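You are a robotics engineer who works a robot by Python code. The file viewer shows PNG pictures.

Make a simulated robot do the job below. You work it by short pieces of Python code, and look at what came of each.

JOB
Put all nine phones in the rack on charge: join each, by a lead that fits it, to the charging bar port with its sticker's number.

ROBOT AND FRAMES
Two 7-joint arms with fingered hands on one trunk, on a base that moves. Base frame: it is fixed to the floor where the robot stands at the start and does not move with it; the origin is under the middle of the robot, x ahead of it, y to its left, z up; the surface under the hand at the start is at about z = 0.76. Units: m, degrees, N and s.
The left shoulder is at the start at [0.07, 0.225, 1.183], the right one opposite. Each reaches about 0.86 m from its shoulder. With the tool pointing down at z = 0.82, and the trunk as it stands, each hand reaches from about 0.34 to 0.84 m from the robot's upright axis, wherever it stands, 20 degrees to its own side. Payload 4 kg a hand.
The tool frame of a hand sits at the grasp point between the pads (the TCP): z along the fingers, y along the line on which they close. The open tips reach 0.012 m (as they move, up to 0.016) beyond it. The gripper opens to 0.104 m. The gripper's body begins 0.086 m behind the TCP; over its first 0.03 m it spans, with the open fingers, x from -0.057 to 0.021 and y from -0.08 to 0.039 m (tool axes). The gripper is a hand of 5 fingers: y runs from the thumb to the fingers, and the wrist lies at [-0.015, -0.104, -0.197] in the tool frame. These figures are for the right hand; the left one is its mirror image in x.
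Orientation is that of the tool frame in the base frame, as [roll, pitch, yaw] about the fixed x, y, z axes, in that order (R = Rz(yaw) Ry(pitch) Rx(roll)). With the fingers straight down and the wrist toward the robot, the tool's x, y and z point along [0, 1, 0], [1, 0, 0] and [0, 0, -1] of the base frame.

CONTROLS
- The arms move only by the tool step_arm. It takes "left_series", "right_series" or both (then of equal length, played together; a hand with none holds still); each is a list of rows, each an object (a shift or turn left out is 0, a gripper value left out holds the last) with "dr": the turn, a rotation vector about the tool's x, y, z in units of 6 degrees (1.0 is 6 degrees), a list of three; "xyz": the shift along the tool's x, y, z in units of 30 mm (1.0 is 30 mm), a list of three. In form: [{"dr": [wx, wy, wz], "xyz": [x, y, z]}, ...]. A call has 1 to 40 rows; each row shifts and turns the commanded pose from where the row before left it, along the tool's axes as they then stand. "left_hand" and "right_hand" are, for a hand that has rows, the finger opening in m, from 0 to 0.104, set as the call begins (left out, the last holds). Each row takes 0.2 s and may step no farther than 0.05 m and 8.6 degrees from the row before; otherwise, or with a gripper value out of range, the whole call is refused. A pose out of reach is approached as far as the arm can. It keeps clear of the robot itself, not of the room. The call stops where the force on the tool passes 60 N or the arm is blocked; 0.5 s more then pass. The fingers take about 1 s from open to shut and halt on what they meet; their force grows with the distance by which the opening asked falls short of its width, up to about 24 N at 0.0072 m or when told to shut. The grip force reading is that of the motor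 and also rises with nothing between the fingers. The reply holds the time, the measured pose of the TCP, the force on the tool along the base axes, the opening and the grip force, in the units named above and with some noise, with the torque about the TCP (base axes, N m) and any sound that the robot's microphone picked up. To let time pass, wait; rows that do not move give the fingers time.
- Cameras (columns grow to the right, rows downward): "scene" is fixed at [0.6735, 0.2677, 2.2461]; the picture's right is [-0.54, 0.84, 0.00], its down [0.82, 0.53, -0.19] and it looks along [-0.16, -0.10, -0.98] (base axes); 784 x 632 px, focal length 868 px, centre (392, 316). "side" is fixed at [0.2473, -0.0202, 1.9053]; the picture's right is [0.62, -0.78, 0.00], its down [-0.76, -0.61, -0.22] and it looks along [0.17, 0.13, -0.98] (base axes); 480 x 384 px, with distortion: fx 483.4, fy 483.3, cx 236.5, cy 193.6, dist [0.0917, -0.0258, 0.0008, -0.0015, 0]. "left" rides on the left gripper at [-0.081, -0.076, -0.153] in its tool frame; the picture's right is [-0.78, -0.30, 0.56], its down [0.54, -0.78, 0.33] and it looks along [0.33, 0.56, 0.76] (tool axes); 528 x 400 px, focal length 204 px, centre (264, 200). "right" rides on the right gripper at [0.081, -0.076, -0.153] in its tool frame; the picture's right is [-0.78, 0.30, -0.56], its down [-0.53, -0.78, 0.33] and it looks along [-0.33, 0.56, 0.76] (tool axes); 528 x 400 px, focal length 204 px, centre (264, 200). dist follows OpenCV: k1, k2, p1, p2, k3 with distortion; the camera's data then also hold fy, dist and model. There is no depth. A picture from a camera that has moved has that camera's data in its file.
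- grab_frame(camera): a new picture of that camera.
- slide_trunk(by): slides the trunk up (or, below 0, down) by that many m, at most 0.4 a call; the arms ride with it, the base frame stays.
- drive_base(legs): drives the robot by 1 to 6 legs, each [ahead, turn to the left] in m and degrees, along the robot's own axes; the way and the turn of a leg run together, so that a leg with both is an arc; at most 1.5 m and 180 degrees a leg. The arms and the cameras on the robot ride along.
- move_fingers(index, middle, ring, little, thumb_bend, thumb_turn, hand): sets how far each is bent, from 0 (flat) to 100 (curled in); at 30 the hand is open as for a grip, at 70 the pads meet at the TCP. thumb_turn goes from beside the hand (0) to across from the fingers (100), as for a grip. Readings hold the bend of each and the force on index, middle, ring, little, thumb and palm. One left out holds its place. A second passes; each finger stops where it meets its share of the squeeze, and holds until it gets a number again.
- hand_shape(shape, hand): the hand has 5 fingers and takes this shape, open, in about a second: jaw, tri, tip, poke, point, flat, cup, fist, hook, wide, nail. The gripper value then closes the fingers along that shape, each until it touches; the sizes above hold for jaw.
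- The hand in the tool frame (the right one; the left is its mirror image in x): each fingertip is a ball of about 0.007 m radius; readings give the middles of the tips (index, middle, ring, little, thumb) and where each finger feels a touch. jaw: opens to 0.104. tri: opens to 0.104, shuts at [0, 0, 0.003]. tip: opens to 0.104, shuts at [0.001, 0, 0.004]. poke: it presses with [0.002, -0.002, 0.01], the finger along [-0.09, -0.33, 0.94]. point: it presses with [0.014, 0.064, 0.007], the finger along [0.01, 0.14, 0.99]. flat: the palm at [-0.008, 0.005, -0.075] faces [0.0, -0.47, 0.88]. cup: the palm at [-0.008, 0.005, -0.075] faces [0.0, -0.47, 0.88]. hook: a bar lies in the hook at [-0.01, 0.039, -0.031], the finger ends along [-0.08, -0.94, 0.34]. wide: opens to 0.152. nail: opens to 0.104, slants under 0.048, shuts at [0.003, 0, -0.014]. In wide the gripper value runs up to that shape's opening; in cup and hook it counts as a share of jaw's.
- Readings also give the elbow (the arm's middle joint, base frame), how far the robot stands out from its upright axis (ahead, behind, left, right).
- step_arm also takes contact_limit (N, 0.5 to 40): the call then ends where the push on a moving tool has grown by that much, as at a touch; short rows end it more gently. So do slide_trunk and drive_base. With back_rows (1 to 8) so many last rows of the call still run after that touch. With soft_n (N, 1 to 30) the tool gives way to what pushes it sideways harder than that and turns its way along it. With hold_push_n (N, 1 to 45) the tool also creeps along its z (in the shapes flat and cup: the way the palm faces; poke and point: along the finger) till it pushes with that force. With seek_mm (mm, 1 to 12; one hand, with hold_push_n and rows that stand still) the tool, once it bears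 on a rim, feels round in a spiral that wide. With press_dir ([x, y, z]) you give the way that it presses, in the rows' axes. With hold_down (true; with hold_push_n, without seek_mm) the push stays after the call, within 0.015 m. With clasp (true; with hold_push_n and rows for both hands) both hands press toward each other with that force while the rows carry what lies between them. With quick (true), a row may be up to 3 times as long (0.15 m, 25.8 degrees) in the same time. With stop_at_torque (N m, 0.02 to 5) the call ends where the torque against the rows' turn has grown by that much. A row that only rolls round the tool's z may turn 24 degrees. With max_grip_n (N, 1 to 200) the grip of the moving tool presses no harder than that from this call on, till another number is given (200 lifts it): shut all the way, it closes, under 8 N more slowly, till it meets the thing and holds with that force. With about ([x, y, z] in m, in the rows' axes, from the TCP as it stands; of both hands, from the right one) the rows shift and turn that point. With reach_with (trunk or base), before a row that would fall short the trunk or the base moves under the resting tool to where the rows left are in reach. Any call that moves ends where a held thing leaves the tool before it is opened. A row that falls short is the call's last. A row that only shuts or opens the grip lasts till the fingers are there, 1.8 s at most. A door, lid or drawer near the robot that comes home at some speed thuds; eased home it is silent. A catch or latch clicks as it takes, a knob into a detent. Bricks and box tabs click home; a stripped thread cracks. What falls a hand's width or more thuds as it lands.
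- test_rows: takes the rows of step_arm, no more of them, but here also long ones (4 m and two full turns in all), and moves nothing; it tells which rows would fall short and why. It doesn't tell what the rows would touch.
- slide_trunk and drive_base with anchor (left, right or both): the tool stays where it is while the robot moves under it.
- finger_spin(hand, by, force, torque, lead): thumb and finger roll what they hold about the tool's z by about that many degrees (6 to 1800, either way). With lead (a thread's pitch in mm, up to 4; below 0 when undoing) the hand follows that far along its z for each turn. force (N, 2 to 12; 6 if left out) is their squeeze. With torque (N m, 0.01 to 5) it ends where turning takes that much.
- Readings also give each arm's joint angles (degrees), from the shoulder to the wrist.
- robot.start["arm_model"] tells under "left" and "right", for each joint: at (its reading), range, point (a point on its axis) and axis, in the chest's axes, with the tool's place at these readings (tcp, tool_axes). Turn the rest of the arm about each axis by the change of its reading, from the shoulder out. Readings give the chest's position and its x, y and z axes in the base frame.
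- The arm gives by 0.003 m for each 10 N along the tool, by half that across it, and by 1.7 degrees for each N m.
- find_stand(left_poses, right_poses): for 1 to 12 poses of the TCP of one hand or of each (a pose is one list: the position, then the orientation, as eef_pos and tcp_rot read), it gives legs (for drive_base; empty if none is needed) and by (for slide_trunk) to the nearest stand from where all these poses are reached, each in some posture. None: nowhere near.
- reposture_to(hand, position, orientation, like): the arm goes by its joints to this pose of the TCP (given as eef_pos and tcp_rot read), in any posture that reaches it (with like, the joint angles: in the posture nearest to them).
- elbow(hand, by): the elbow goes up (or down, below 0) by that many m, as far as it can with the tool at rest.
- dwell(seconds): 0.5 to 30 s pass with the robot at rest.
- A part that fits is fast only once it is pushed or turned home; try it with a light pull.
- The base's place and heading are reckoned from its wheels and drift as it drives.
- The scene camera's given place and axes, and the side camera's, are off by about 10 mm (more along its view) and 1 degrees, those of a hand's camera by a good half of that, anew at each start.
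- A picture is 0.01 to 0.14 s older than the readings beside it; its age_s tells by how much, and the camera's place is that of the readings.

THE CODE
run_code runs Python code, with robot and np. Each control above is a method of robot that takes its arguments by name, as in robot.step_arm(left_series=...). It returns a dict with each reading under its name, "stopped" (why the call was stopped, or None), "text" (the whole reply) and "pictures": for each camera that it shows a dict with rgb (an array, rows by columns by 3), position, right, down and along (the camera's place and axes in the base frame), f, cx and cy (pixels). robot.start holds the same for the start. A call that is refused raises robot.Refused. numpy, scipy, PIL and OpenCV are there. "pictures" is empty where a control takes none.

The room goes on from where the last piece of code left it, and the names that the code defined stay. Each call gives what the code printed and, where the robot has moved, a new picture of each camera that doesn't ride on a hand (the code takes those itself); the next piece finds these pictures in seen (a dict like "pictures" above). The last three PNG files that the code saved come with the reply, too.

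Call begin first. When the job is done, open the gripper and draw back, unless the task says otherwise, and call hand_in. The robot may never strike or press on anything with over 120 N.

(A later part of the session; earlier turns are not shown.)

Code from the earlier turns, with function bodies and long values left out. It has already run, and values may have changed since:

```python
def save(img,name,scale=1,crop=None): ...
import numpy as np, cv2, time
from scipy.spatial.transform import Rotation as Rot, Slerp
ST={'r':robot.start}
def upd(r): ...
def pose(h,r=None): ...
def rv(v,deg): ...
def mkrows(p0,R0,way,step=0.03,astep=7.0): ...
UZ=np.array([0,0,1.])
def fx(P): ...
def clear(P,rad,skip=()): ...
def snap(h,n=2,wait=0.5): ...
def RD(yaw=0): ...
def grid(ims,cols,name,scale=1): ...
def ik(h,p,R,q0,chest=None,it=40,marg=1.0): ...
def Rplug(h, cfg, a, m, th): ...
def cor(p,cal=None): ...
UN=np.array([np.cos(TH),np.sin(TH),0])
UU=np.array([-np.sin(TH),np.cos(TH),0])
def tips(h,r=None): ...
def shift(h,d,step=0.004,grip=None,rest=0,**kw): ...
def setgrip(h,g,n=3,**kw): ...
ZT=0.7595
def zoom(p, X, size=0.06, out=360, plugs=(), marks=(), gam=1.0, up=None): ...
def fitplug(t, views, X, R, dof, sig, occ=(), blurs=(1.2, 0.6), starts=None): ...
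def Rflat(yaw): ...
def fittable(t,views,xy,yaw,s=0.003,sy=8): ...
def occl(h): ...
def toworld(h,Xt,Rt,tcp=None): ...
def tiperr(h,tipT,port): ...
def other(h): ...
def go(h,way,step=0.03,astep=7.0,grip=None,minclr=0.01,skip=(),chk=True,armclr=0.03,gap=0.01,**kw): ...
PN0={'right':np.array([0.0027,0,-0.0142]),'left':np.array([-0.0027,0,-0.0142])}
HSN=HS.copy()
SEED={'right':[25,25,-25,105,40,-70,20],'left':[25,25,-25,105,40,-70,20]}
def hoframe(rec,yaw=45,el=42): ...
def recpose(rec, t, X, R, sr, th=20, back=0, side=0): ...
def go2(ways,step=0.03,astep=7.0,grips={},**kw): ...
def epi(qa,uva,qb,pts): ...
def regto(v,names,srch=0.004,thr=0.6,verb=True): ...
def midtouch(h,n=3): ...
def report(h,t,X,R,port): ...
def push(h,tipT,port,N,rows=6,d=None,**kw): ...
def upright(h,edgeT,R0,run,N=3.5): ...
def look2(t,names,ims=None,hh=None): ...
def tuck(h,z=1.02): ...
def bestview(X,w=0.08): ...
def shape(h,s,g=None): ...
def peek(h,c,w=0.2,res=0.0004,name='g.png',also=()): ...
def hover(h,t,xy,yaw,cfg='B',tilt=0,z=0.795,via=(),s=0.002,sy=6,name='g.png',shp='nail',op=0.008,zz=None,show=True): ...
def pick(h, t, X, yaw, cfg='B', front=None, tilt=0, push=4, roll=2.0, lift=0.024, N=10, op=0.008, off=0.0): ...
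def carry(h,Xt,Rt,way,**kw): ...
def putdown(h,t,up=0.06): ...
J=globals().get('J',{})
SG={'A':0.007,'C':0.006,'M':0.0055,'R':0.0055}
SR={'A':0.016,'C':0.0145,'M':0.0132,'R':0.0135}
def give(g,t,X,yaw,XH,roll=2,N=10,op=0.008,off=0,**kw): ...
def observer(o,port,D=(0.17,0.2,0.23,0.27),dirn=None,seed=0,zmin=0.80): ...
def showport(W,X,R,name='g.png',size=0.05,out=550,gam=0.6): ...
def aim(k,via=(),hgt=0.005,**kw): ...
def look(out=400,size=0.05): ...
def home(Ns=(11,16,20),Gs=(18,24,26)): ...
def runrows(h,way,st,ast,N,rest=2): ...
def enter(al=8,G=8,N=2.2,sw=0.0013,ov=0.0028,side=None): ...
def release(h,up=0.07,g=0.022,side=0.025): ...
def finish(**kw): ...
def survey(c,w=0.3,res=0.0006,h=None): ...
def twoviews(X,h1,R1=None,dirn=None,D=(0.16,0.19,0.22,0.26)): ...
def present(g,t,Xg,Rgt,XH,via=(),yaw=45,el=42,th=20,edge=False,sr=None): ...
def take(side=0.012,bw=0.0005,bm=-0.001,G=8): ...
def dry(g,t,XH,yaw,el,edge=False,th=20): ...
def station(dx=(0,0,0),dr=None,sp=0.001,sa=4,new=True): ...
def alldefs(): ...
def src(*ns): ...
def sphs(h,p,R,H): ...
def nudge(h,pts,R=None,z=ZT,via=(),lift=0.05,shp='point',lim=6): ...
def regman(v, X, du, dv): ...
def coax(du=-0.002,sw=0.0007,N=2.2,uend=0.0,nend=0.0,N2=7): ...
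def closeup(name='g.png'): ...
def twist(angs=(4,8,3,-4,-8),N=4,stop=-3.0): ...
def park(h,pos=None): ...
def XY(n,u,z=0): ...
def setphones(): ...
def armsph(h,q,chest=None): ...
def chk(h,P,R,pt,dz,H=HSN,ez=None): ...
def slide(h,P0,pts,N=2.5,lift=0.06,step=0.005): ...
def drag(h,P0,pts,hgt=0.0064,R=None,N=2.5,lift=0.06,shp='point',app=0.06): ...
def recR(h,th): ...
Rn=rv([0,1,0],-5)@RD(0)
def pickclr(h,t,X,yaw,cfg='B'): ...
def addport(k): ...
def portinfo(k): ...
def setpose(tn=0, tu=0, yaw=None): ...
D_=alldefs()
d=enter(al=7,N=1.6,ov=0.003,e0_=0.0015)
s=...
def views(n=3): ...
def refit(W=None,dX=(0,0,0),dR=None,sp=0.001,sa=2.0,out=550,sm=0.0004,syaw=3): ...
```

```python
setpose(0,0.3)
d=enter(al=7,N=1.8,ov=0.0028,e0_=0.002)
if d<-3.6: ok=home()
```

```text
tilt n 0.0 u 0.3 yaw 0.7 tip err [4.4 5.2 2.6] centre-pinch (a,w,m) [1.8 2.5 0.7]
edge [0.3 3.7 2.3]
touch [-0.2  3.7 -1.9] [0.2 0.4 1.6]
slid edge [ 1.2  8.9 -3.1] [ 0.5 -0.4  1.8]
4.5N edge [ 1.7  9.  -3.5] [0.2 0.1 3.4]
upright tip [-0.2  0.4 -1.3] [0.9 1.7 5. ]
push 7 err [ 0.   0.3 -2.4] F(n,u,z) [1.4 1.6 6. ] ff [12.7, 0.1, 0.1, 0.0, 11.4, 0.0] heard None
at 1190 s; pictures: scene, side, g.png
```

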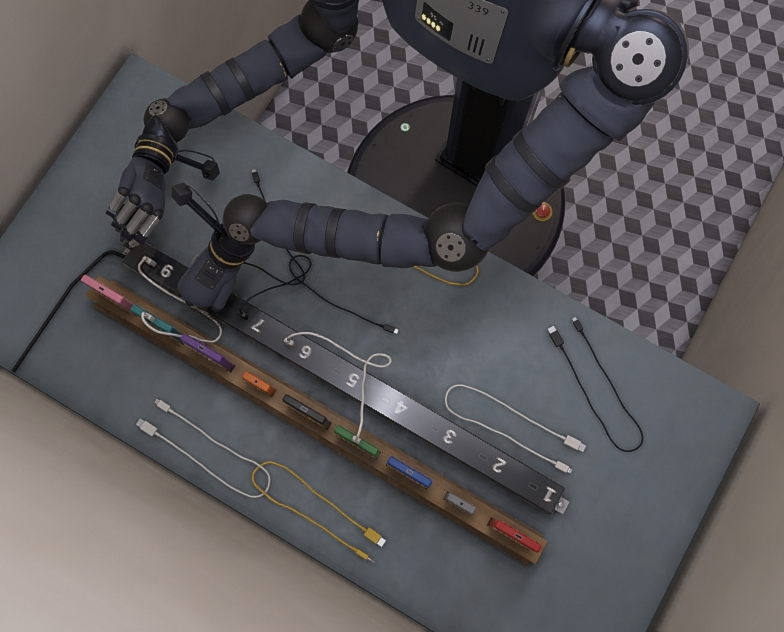

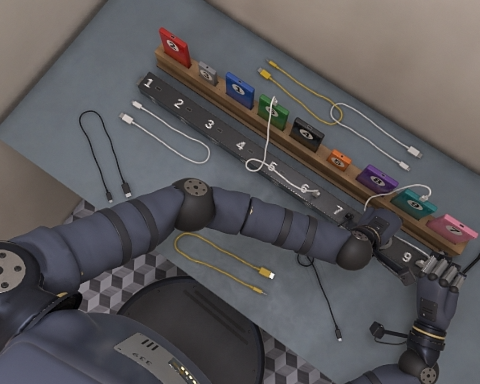

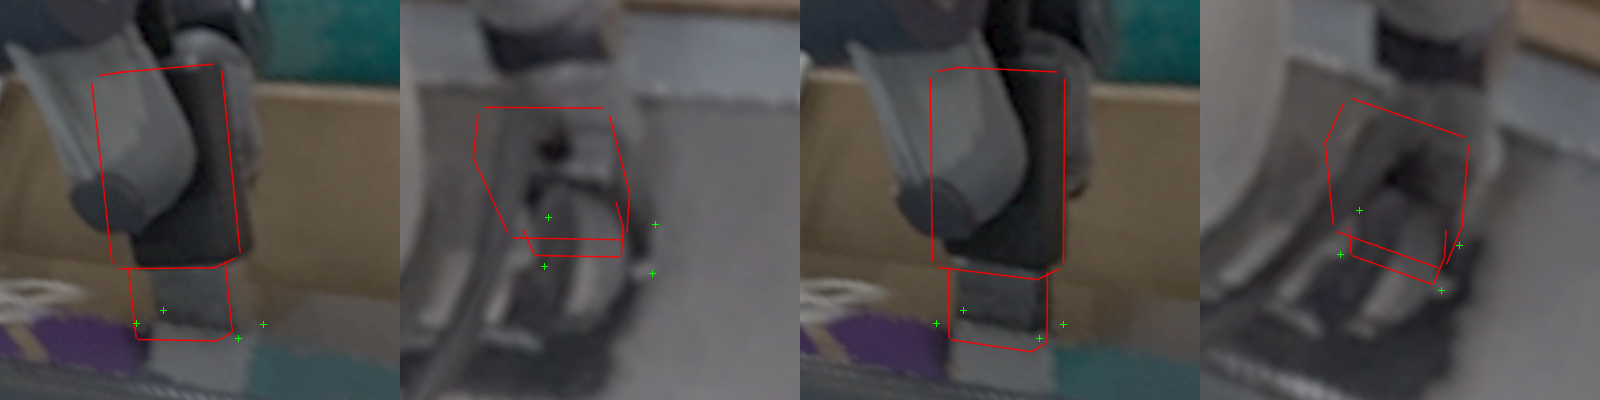

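```python
h='left'
r=push(h,J['tipT'],J['port'],8,4,d=UN*0.0007+UU*0.0008,max_grip_n=14)
r=push(h,J['tipT'],J['port'],11,6,max_grip_n=18)
if tiperr(h,J['tipT'],J['port'])[2]<-4: ok=home((16,20),(24,26))
else: closeup()
```

```text
push 8 err [ 0.1  0.8 -2.5] F(n,u,z) [0.4 2.5 7.3] ff [14.8, 0.0, 0.0, 0.0, 15.3, 0.0] heard None 
push 11 err [-1.7 -0.4 -3.4] F(n,u,z) [ 1.2  0.6 10. ] ff [21.4, 0.0, 0.0, 0.0, 19.9, 0.0] heard None
at 1193 s; pictures: scene, side, g.png
```

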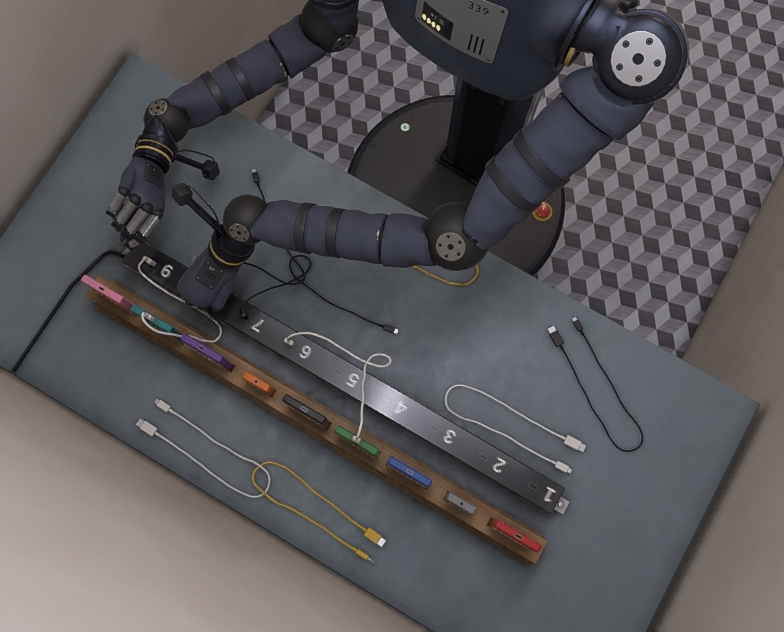

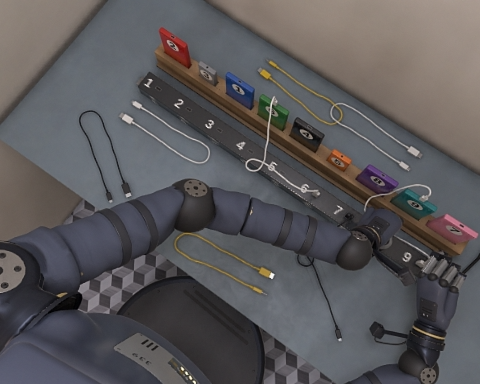

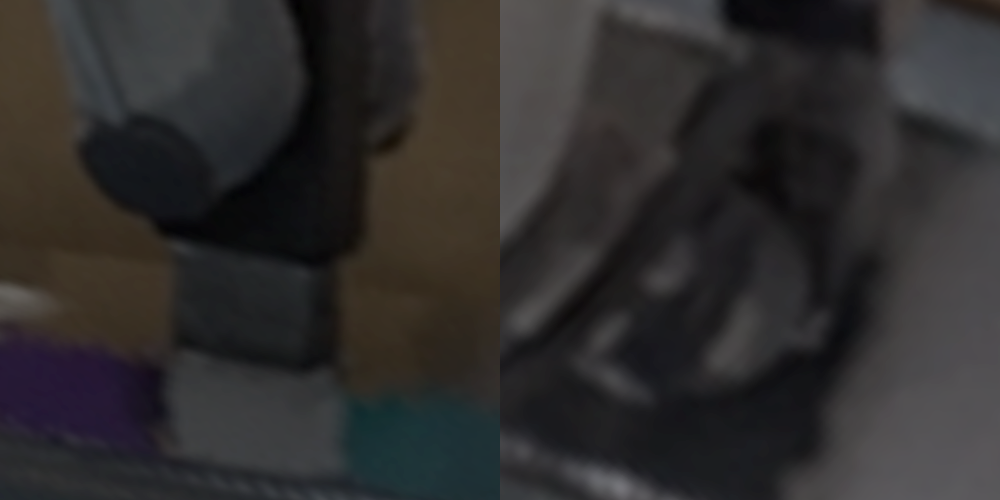

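```python
r=push(h,J['tipT'],J['port'],9,4,d=UN*0.0018+UU*0.0015)
r=push(h,J['tipT'],J['port'],13,5,max_grip_n=22)
closeup()
```

```text
push 9 err [ 0.3  0.7 -3.7] F(n,u,z) [ 0.2 -0.4  8.5] ff [20.5, 0.0, 0.0, 0.0, 20.2, 0.0] heard None 
push 13 err [ 0.5  0.7 -4.2] F(n,u,z) [-0.  -0.1 12.1] ff [23.4, 0.1, 0.0, 0.0, 23.7, 0.0] heard None
at 1196 s; pictures: scene, side, g.png
```

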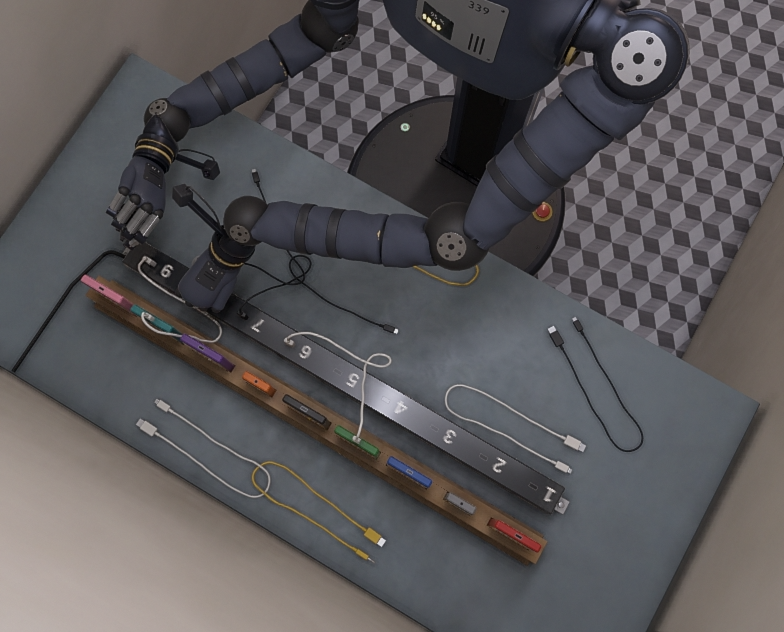

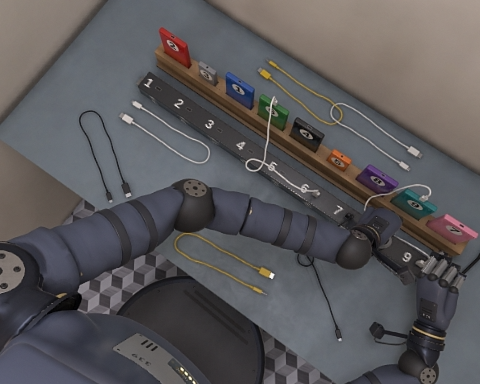

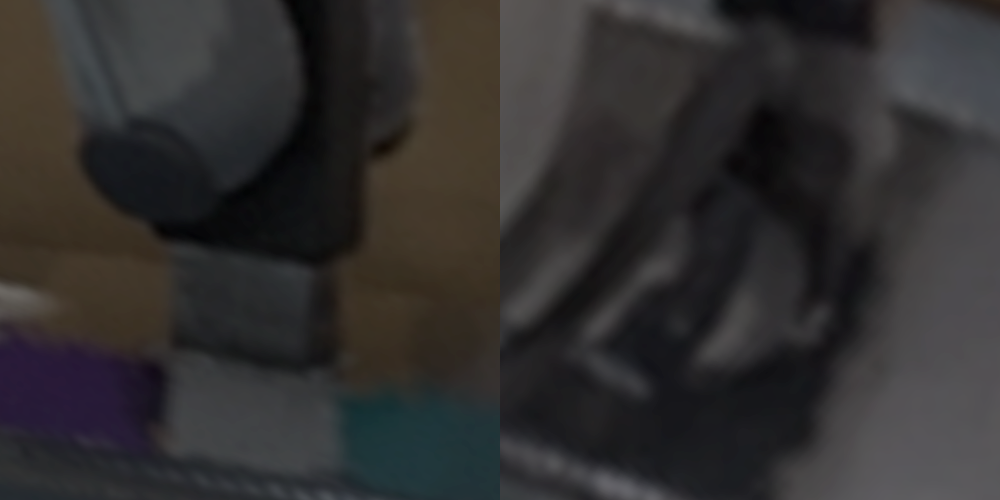

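```python
s='''
def rock(c=(0,0),r=0.0013,N=10,stop=-5.5,n=8,a0=90):
    h,port,tipT=J['rec'],J['port'],J['tipT']; R=pose(h)[1]
    for k in range(n+1):
        a=np.radians(a0+k*360/n); rr=r if k<n else 0
        e=tiperr(h,tipT,port)/1000; d=UN*(c[0]+rr*np.cos(a)-e[0])+UU*(c[1]+rr*np.sin(a)-e[1])
        q,Fm=runrows(h,[(pose(h)[0]+d*0.8,pose(h)[1])],0.0007,1,N,3); e=tiperr(h,tipT,port); print(k,e,Fm,q.get('heard') or '')
        if e[2]<stop or q['stopped'] or q.get('heard'): break
    return e[2]
'''
open('lib52.py','w').write(s); exec(s)
rock((0,0.0015)); closeup()
```

```text
0 [ 0.5  0.7 -4.1] [ 0.4 -1.5 10.2] 
1 [-2.   2.9 -3.6] [ 1.  -2.8  9.3] 
2 [-1.5  2.5 -3.7] [ 0.6 -1.5 10.8] 
3 [-0.2  1.3 -3.3] [ 0.5 -0.7 10.2] 
4 [ 1.   1.1 -4.9] [0.3 0.6 9.9] 
5 [ 1.2  0.8 -4.8] [ 0.4  0.5 10.2] 
6 [ 1.   1.1 -4.9] [0.4 0.5 9.6] 
7 [ 0.9  1.5 -5. ] [-0.3 -0.8 10. ] 
8 [ 0.8  1.4 -5. ] [ 0.5 -0.7  9.3]
at 1207 s; pictures: scene, side, g.png
```

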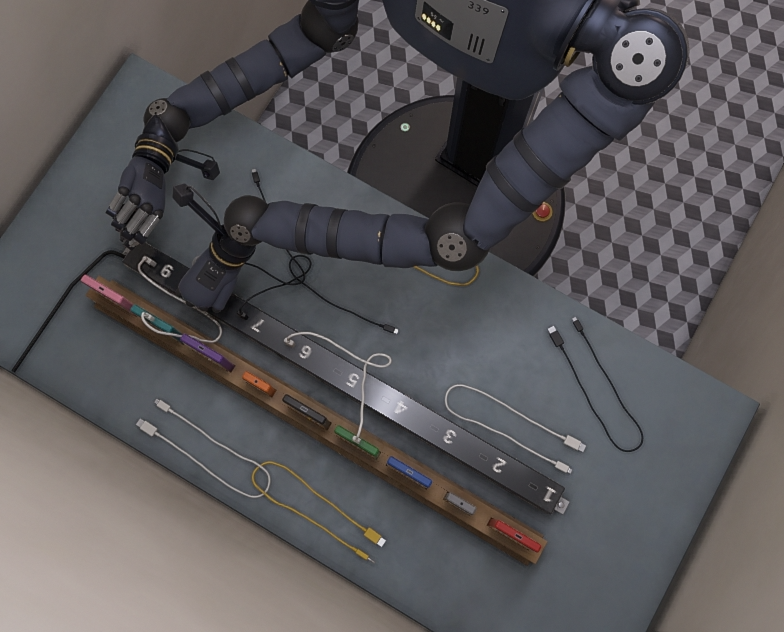

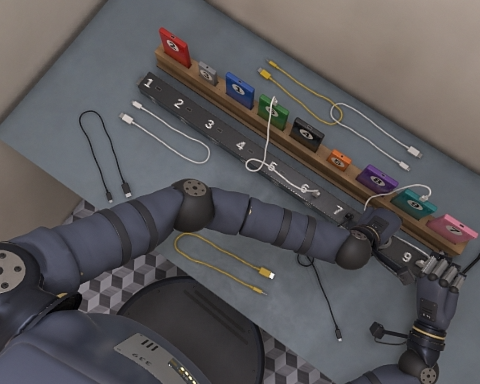

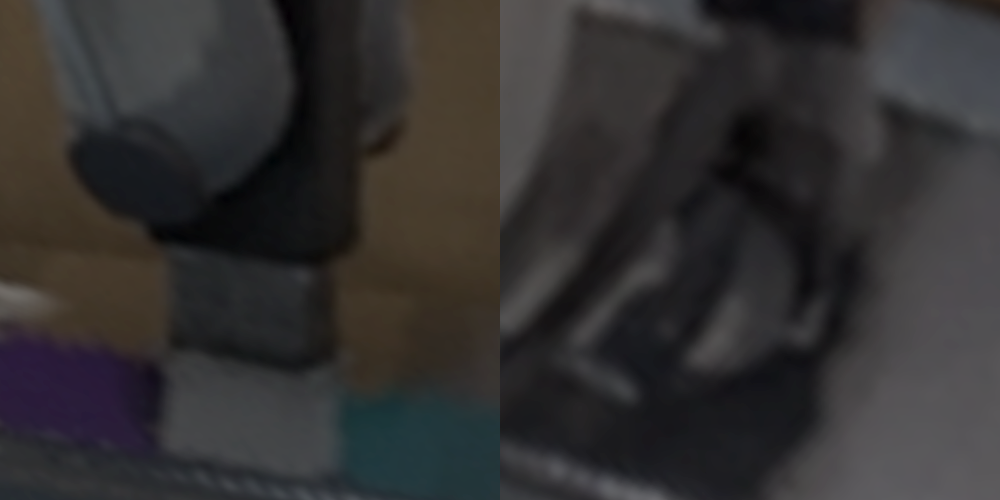

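```python
s='''
def swirl(c=(0,0),r=0.0016,N=2.0,yaw=3,turns=2,N2=8,tl=0):
    h,port,tipT=J['rec'],J['port'],J['tipT']
    q,Fm=runrows(h,[pose(h)],1,1,N,8); p,R=pose(h); T=port+UN*c[0]+UU*c[1]; T[2]=(p+R@tipT)[2]; print('eased',tiperr(h,tipT,port),Fm); way=[]
    for k in range(8*turns):
        a=k*np.pi/4; Q=rv(UZ,yaw*np.sin(a*0.75))@R; way.append((T+(UN*np.cos(a)+UU*np.sin(a))*r-Q@tipT,Q))
    way.append((T-R@tipT,R)); q,Fm=runrows(h,way,0.0008,1.5,N); print('swirled',tiperr(h,tipT,port),Fm)
    push(h,tipT,port,N2,6); return tiperr(h,tipT,port)[2]
'''
open('lib53.py','w').write(s); exec(s)
swirl((0.0005,0.001)); closeup()
```

```text
eased [-0.3  1.6 -3. ] [ 1.2 -1.5  3.7]
swirled [-0.2  2.9 -7.8] [ 0.1 -0.3  1.3]
push 8 err [ -0.1   2.5 -11.8] F(n,u,z) [-0.2 -0.9  1.3] ff [0.0, 0.0, 0.0, 0.0, 0.1, 0.1] heard None stopped in row 4 (left hand): the held thing left the tool; the commanded pose is now the measured one
at 1219 s; pictures: scene, side, g.png
```

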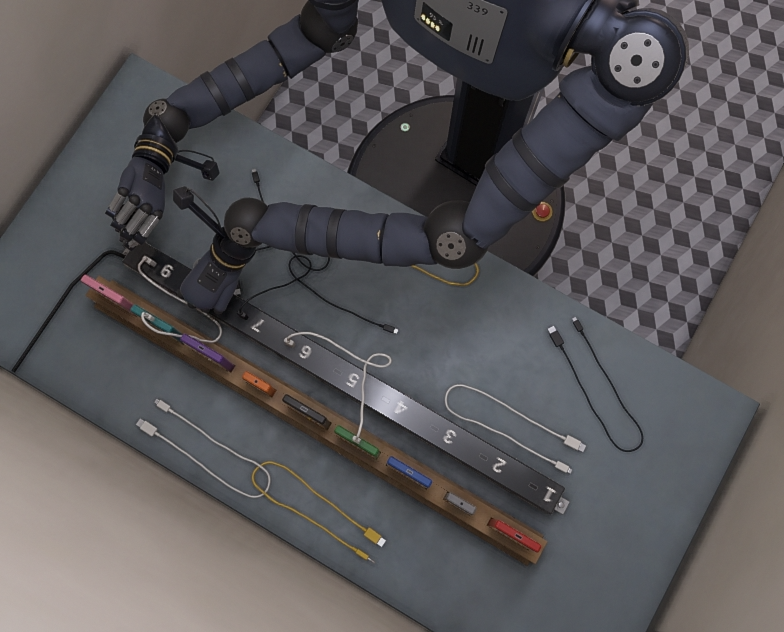

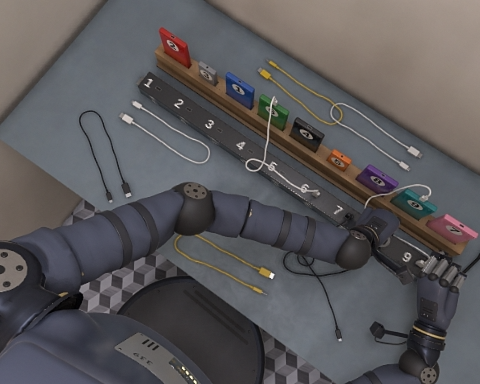

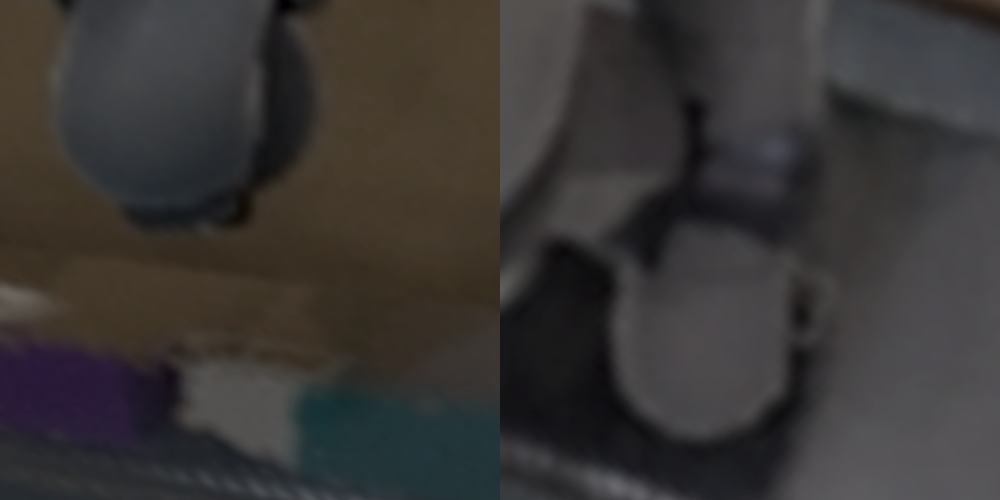

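```python
print(ST['r']['text'][-300:])
shift('left',[0,0,0.06],0.01,grip=0.02); park('left'); 
v=cor(snap('right',3))
park('right'); survey((0.47,-0.16),0.44,0.0007); save(v['rgb'],'g1.png')
```

```text
eading: [-0.0002, -0.001, -0.2]
stands out: [0.603, 0.27, 0.308, 0.433]
chest position: [0.0003, -0.001, 1.2649]
chest axes: [[1.0, 0.0001, -0.0002], [-0.0001, 1.0, 0.0002], [0.0002, -0.0002, 1.0]]
stopped in row 4 (left hand): the held thing left the tool; the commanded pose is now the measured one
at 1234 s; pictures: scene, side, g.png, g1.png
```

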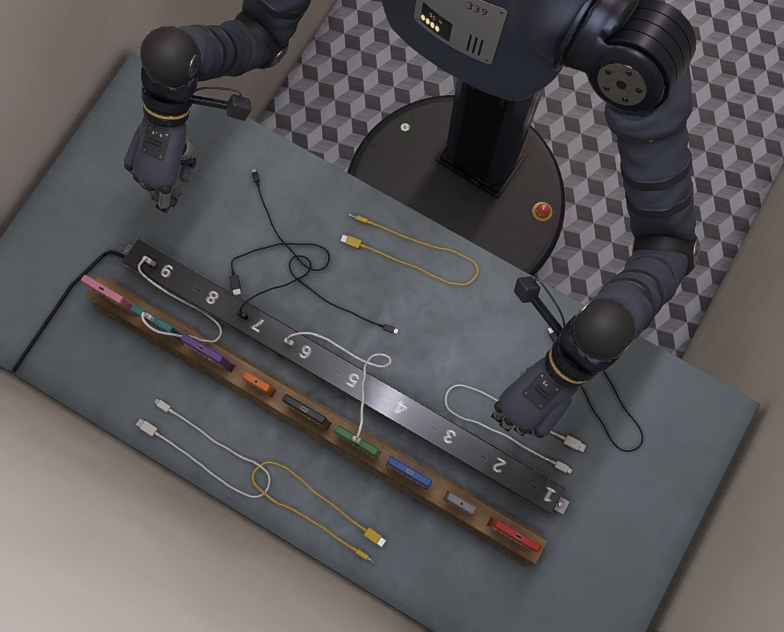

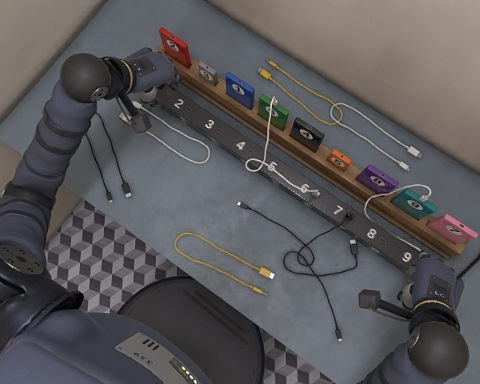

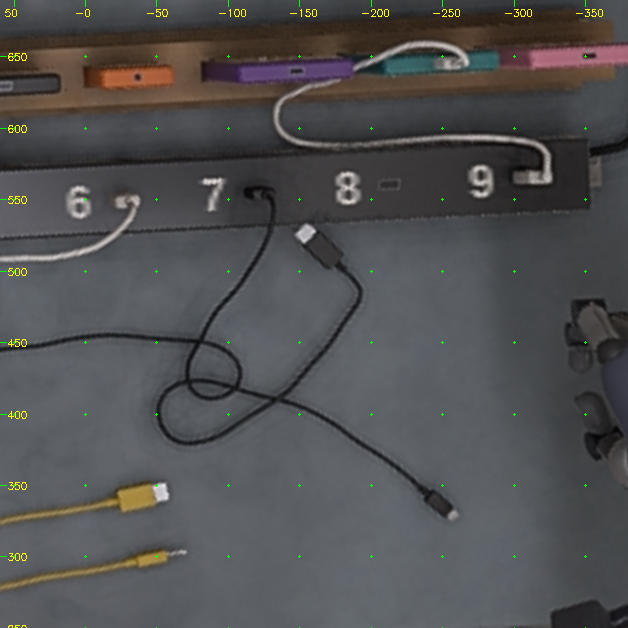

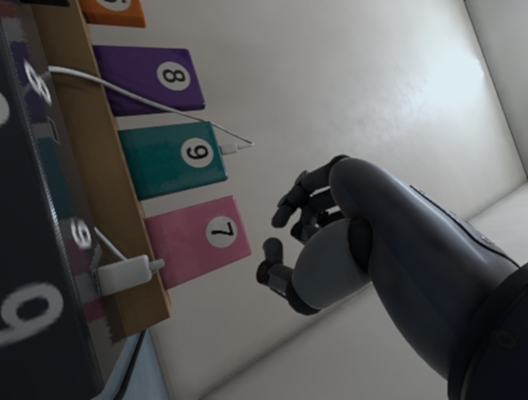

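```python
for xy,yw in (((0.46,-0.2),45),((0.45,-0.21),35),((0.46,-0.18),45),((0.46,-0.2),25)):
    a=Rflat(yw)[:,0]; R=Rplug('left','B',a,UZ,90); p=np.array([*xy,ZT+0.008])-R@PN0['left']; q,e=ik('left',p,R,SEED['left'],it=120)
    t=robot.test_rows(left_series=mkrows(*pose('left'),[(np.array([0.45,-0.05,0.98]),R),(p+UZ*0.15,R),(p,R)],0.04,8))
    print(xy,yw,q.round(),round(e,4),clear(*sphs('left',p,R,HSN),('table',)),t['text'].split('\n')[0][:200])
shape('right','point')
go('right',(np.array([0.44,-0.22,0.88]),RD(0)))
v=peek('right',(0.44,-0.15),0.26,0.0004,also=('side',)); XA,ya=fittable('A',[v],(0.515,-0.166),45,0.003,8); print(XA,ya)
```

```text
(0.46, -0.2) 45 [ 27. -11. -59.  63.   8. -51.  15.] 0.0 (0.0255, 'bar', 8) every row is in reach
(0.45, -0.21) 35 [ 29. -11. -61.  62.  18. -49.   4.] 0.0001 (0.0325, 'bar', 8) every row is in reach
(0.46, -0.18) 45 [ 26.  -8. -58.  68.   9. -52.  14.] 0.0 (0.0245, 'bar', 8) every row is in reach
(0.46, -0.2) 25 [ 33.  -9. -61.  59.  32. -48. -12.] 0.0001 (0.0202, 'bar', 8) every row is in reach
[ 0.5144 -0.1661  0.7633] 44.917472265947325
at 1238 s; pictures: scene, side, g.png
```

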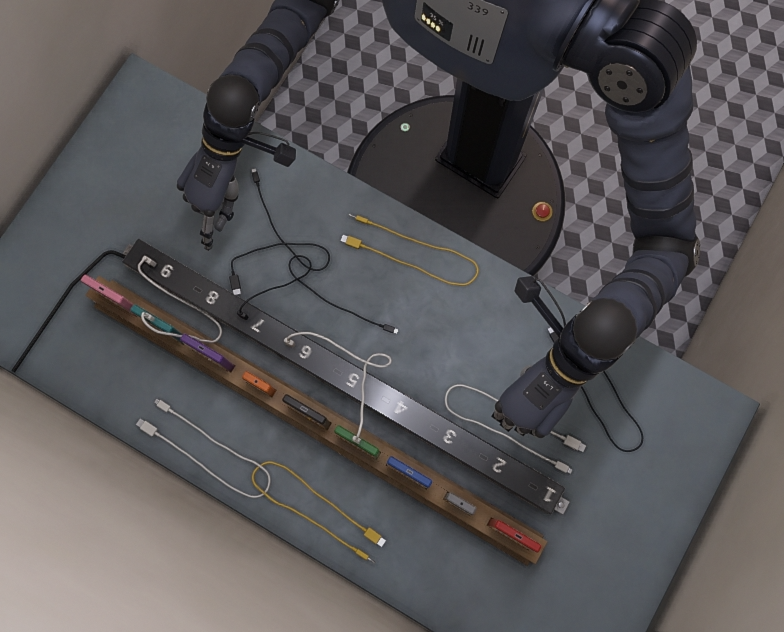

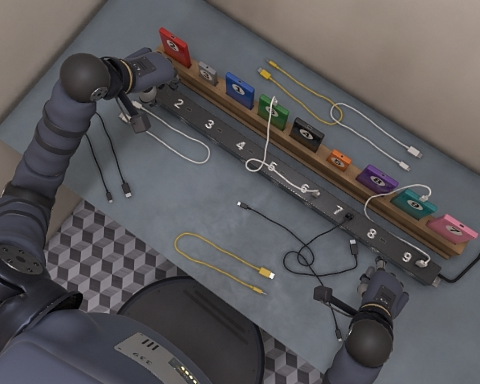

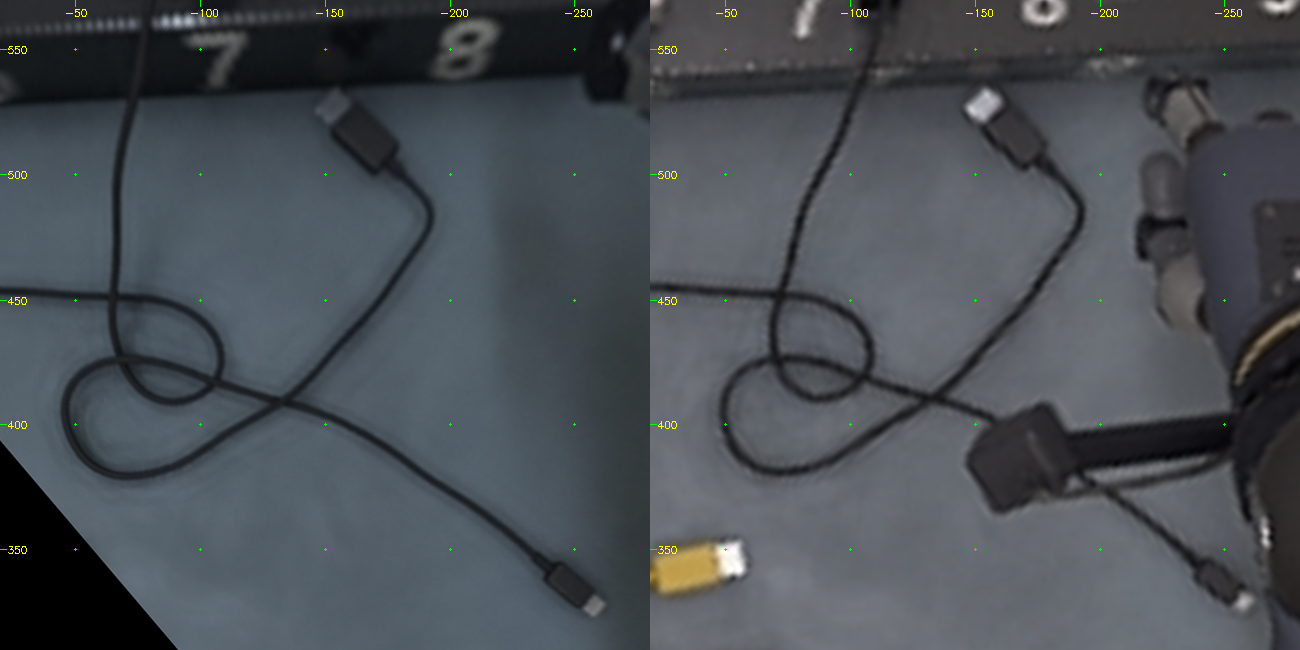

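```python
drag('right',XA[:2]+[0.001,0.001],[(0.468,-0.198)],hgt=0.0076,R=Rn,N=2)
v=cor(snap('right',2)); XA,ya=fittable('A',[v],(0.468,-0.198),45,0.004,12); print(XA,ya)
grid([zoom(v,XA,0.12,400,[('A',XA,Rflat(ya))],up=[1,0,0],gam=0.7)],1,'g1.png')
park('right',(0.47,-0.33,1.0))
```

```text
down [ 0.5164 -0.1642  0.773 ] True
slid [ 0.4682 -0.1972  0.7733] [1.0, 0.3, 2.0] None
[ 0.4689 -0.1968  0.7633] 37.3565387399267
park: right hand would fall short: row 6, 7, 8 (row 6: joint 4 at its end (1 is at the shoulder); short by 0.027 m and 0.0 degrees; the last pose is in reach with the
park: arm clearance (-0.0118, 'wallR', 2) [-53.8479  79.525   38.3576 141.0572  85.707  -33.5202 -69.5454]
park: right hand would fall short: row 7, 8 (row 7: joint 4 at its end (1 is at the shoulder); short by 0.023 m and 1.0 degrees; the last pose is in reach with the tr
at 1249 s; pictures: scene, side, g1.png
```

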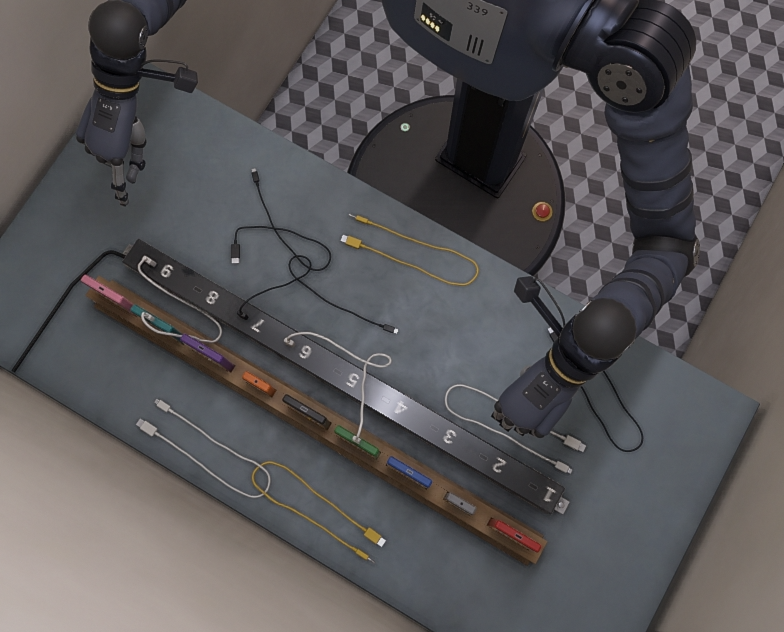

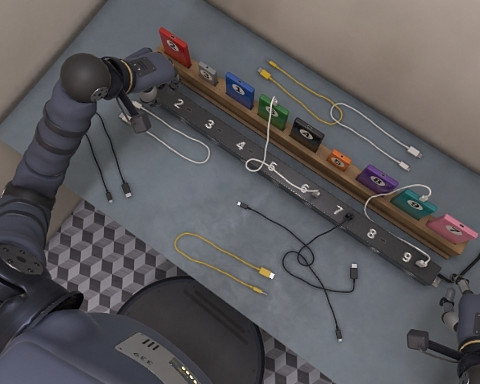

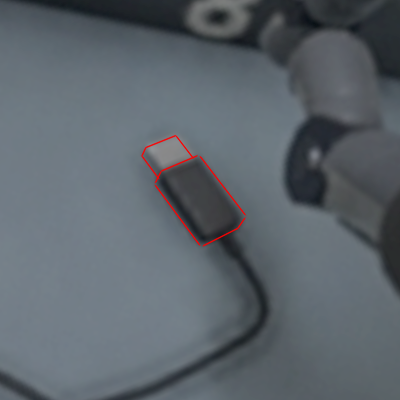

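```python
shape('right','tip',0.024)
R=Rplug('left','B',Rflat(ya)[:,0],UZ,90)
X,yw=hover('left','A',XA[:2],ya,via=[(np.array([0.45,-0.02,0.99]),R),(np.array([0.46,-0.19,0.92]),R)])
print(pickclr('left','A',X,yw)); dry('left','A',(0.46,-0.02,0.96),45,42)
```

```text
plug [ 0.4696 -0.2003  0.7633] 35.5 q [50.2, -3.8, -88.4, 64.7, 34.9, -43.4, 28.4] elbow [0.3216, 0.1814, 1.0539]
(0.0085, 'bar', 8)
left [ 52.  35. -70.  96.  94. -46.  11.] 0.0 (0.1036, 'black', 9) (0.1486, 'pluggreen', 11)
right [ -1.  17. -14. 111.  87. -45. -53.] 0.0001 (0.1314, 'port6', 1) (0.1696, 'table', 4)
at 1259 s; pictures: scene, side, g.png
```

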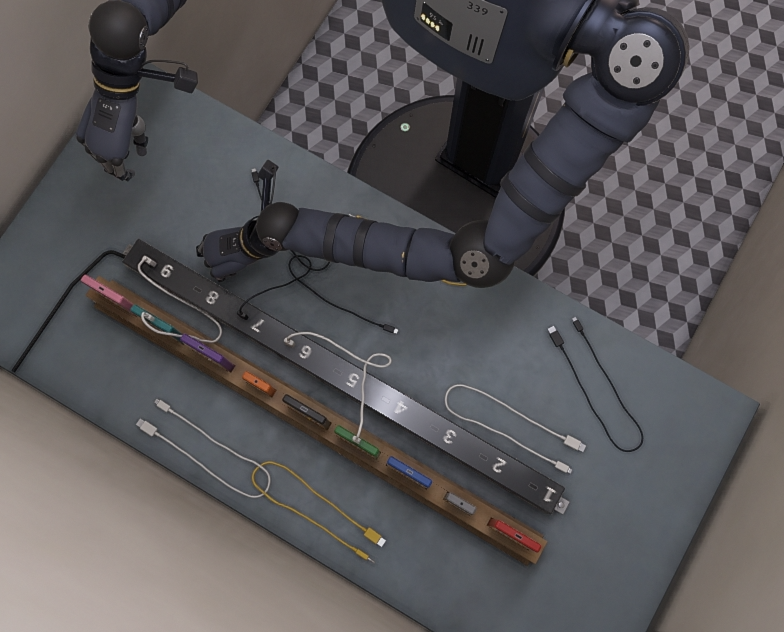

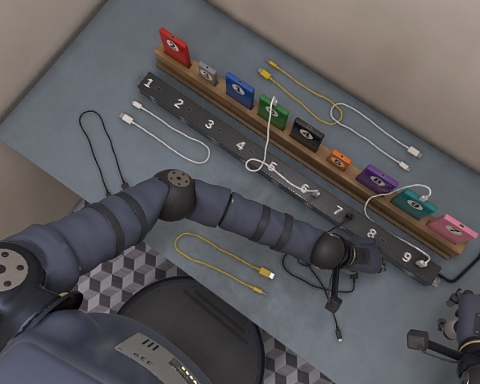

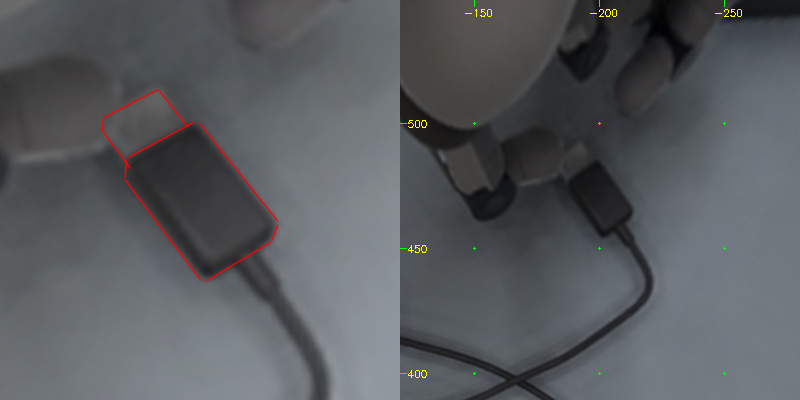

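```python
s='''
def tostation(g,Xg,Rgt,XH,via=(),yaw=45,el=42):
    RH=hoframe(other(g),yaw,el); Rg=RH@Rgt.T; p,R=pose(g)
    return go(g,[(p+UZ*0.04,R)]+list(via)+[(np.array(XH)-Rg@Xg,Rg)],step=0.025,minclr=0.003,skip=('table',))
def present(g,t,Xg,Rgt,XH,via=(),yaw=45,el=42,th=20,edge=False,sr=None,there=False):
    rec=other(g); RH=hoframe(rec,yaw,el); XH=np.array(XH,float); Rg=RH@Rgt.T; pg=XH-Rg@Xg
    if edge:
        Rgt=max([Rgt@rv([1,0,0],s*90) for s in(1,-1)],key=lambda Q:Q[1,2]); RH=Rg@Rgt
    sr=sr or SR[t]; J.update(g=g,rec=rec,t=t,Xg=Xg,Rgt=Rgt,th=th,sr=sr,edge=edge)
    p,R=pose(g)
    go2({g:([] if there else [(p+UZ*0.04,R)]+list(via))+[(pg,Rg)],rec:[recpose(rec,t,XH,RH,sr,th,0.10,0.06),recpose(rec,t,XH,RH,sr,th,0.045,0.04)]},step=0.025,astep=7,grips={rec:0.024})
    return station()
'''
open('lib54.py','w').write(s); exec(s)
Xg,Rgt=pick('left','A',X,yw,front=SG['A']); XH=(0.46,-0.02,0.96)
tostation('left',Xg,Rgt,XH,via=[(np.array([0.46,-0.18,0.94]),pose('left')[1])])
present('left','A',Xg,Rgt,XH,there=True)
```

```text
down: along 0.7 across 1.3 tip heights [8.3 9.1] [0.8, 0.0, 0.0, 0.0, 3.2, 0.1]
shut: heights [7.2 8.4] 0.0113 [10.0, 0.0, 0.0, 0.1, 10.8, 0.1] None
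lift None 0.0105 [9.3, 0.1, 0.0, 0.0, 9.3, 0.0]
 t 1275.2 gap 0.0104 ff [9.2, 0.0, 0.1, 0.0, 9.2, 0.1] F [0.2, 0.4, 1.1] tips [-0.0044, 0.0117, -0.0134] [-0.0024, -0.0154, -0.0155] touch [[-0.0012, 0.0073, -0.0101], None, None, None, [-0.0006, -0.0098, -0.0123]] pos [0.4607, -0.0204, 0.9481] stop None []
fit shift [-1.3  0.9 -0.7] [ 0.8  1.3 -1.8] receiver sees it off by [-0.1 -0.5  0.3]
at 1275 s; pictures: scene, side, g.png
```

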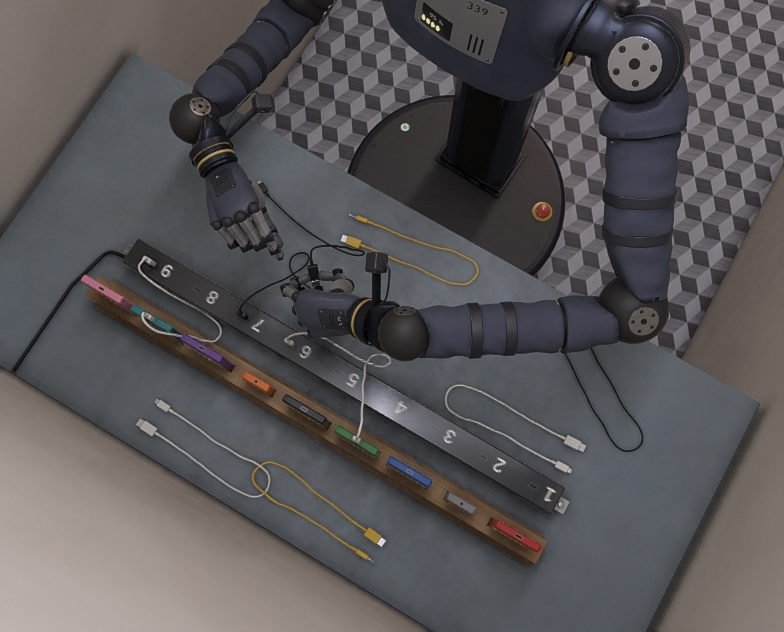

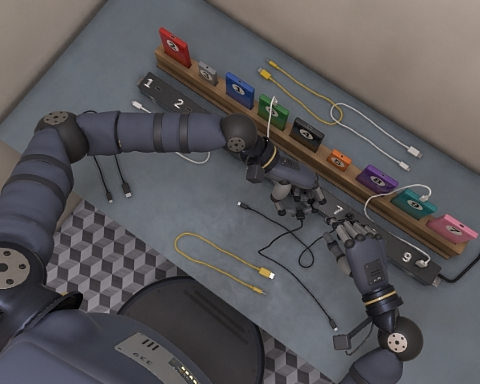

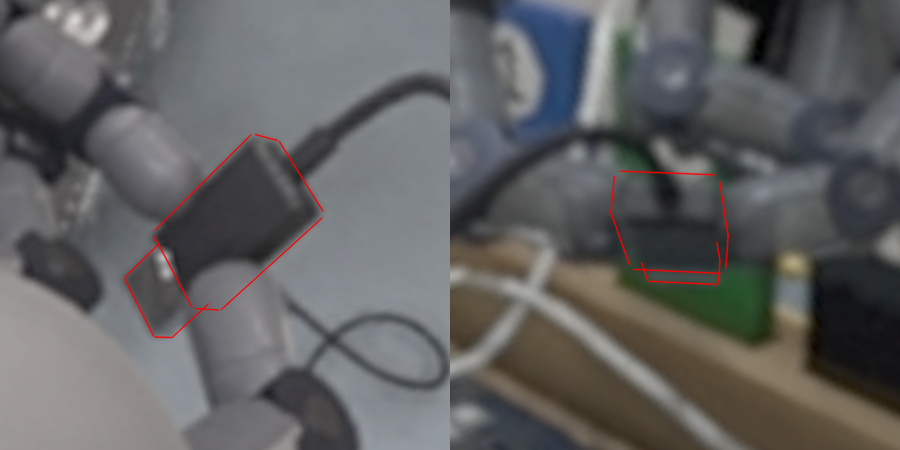

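```python
take(); tuck('left',1.02)
aim(8,via=[(0.52,-0.18,0.93)])
```

```text
receiver off (a,w,m) [-0.4  1.1 -0.5] [0.0, 0.1, 0.1, 0.0, 0.1, 0.1]
shut t 1282.8 gap 0.0045 ff [6.3, 0.1, 0.1, 0.0, 7.7, 0.1] F [-0.8, -1.0, -1.5] tips [0.0021, 0.0092, 0.0041] [-0.0005, -0.009, 0.0027] touch [[0.0014, 0.0043, 0.0039], None, None, None, [-0.0003, -0.0028, 0.0036]] pos [0.4543, -0.0235, 0.966] stop None []
t 1287.5 touch-ball idx [-1.3 -4.6  0. ] th [0.2 5.1 0.3] centres apart 17.3 mid touch [1.  0.8 3.5] N 7.5
centre-pinch (a,w,m) [ 4.3 -2.6  0.2]
elbow [0.1602, -0.3063, 0.9575]
reg [array([ 0.6,  1.6, -0. ]), array([-0.2,  1. , -0.1])]
t 1299.9 touch-ball idx [ 0.4 -3.7 -0.2] th [0.6 6.  0.3] centres apart 18.3 mid touch [0.9 1.  3.4] N 7.2
tilt n 0.1 u 1.1 yaw 0.8 tip err [ 0.1 -0.1  5. ] centre-pinch (a,w,m) [ 3.8 -1.   1. ]
fit moved [-0.2  0.6  0.1] [-0.6 -0.3  1.1] tips [0.0007 0.009  0.0039] [ 0.0001 -0.0093  0.0027] 7.2
at 1300 s; pictures: scene, side, g0.png, g.png
```

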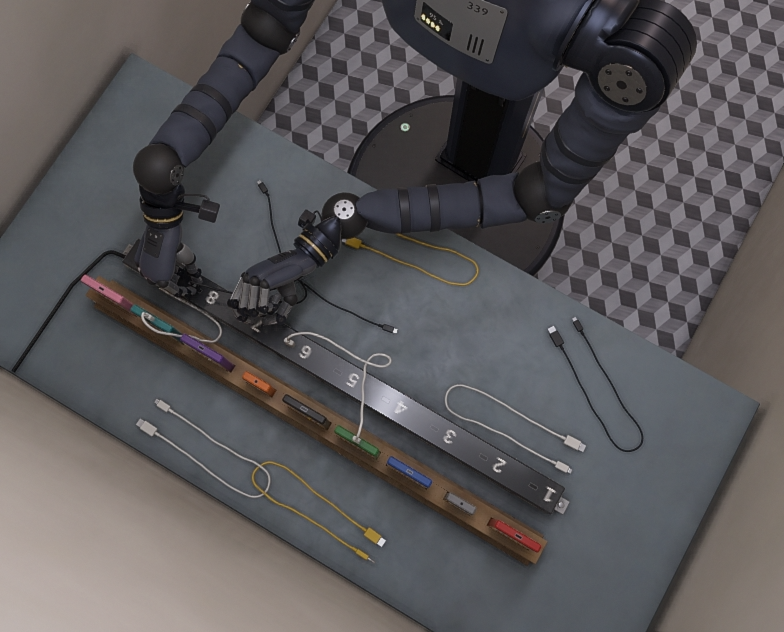

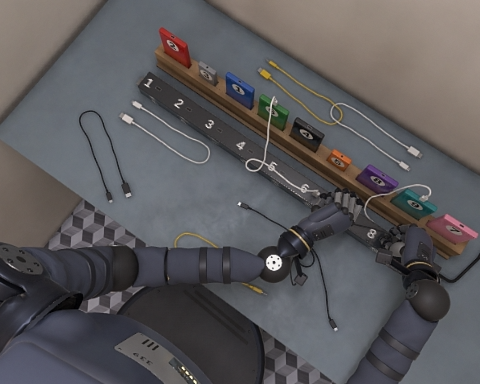

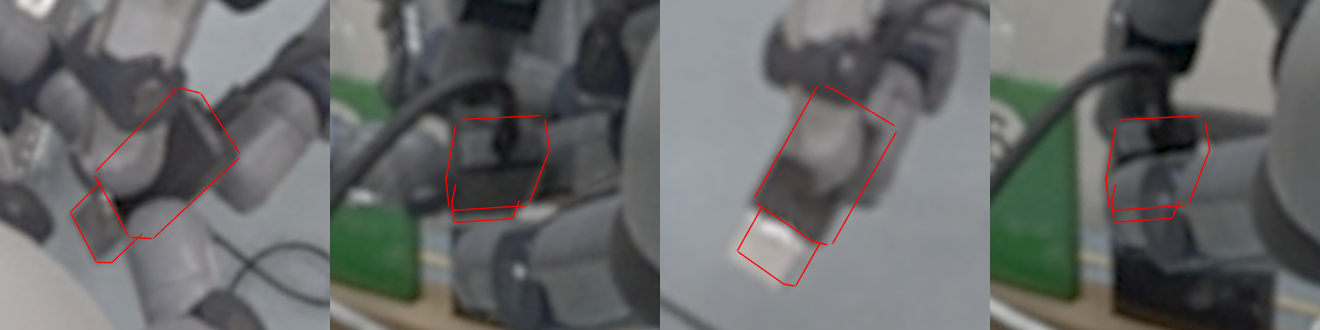

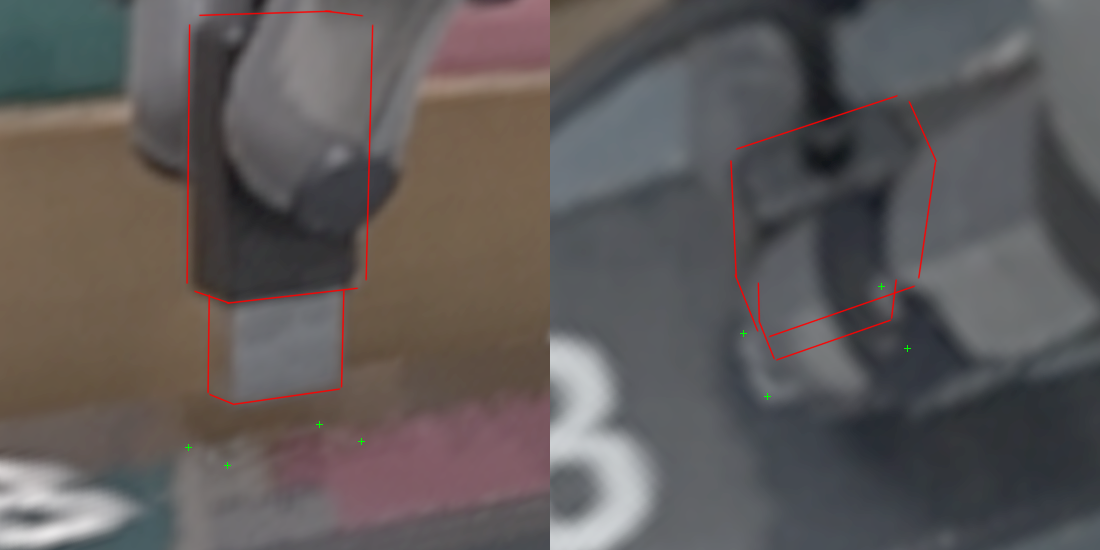

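```python
d=enter(al=8,e0_=0.003)
if d<-4: ok=home()
```

```text
edge [-0.3 -3.4  2.8]
touch [ 0.3 -2.5 -1.4] [ 0.1 -0.1  2.1]
slid edge [ 0.1 -8.2 -4.2] [0.3 0.3 1.8]
4.5N edge [-0.  -8.1 -5.3] [ 0.3 -0.1  3.2]
upright tip [ 0.5 -2.  -4.5] [-0.1 -0.1  3.8]
push 7 err [ 1.5  0.7 -5.9] F(n,u,z) [0.1 0.2 5.5] ff [10.8, 0.0, 0.0, 0.0, 10.6, 0.1] heard None 
push 11 err [ 0.6  0.6 -7.9] F(n,u,z) [-0.7  0.2  8.7] ff [16.9, 0.0, 0.1, 0.0, 17.9, 0.0] heard None 
push 16 err [  1.4  -0.6 -12. ] F(n,u,z) [-1.2  0.9 11.4] ff [24.6, 0.0, 0.0, 0.1, 27.0, 0.1] heard snap 
push 2 err [  1.3  -0.5 -12. ] F(n,u,z) [-0.1  1.3  6.6] ff [24.1, 0.1, 0.1, 0.0, 23.6, 0.0] heard None 
SNAPPED
at 1321 s; pictures: scene, side, g.png, g1.png
```

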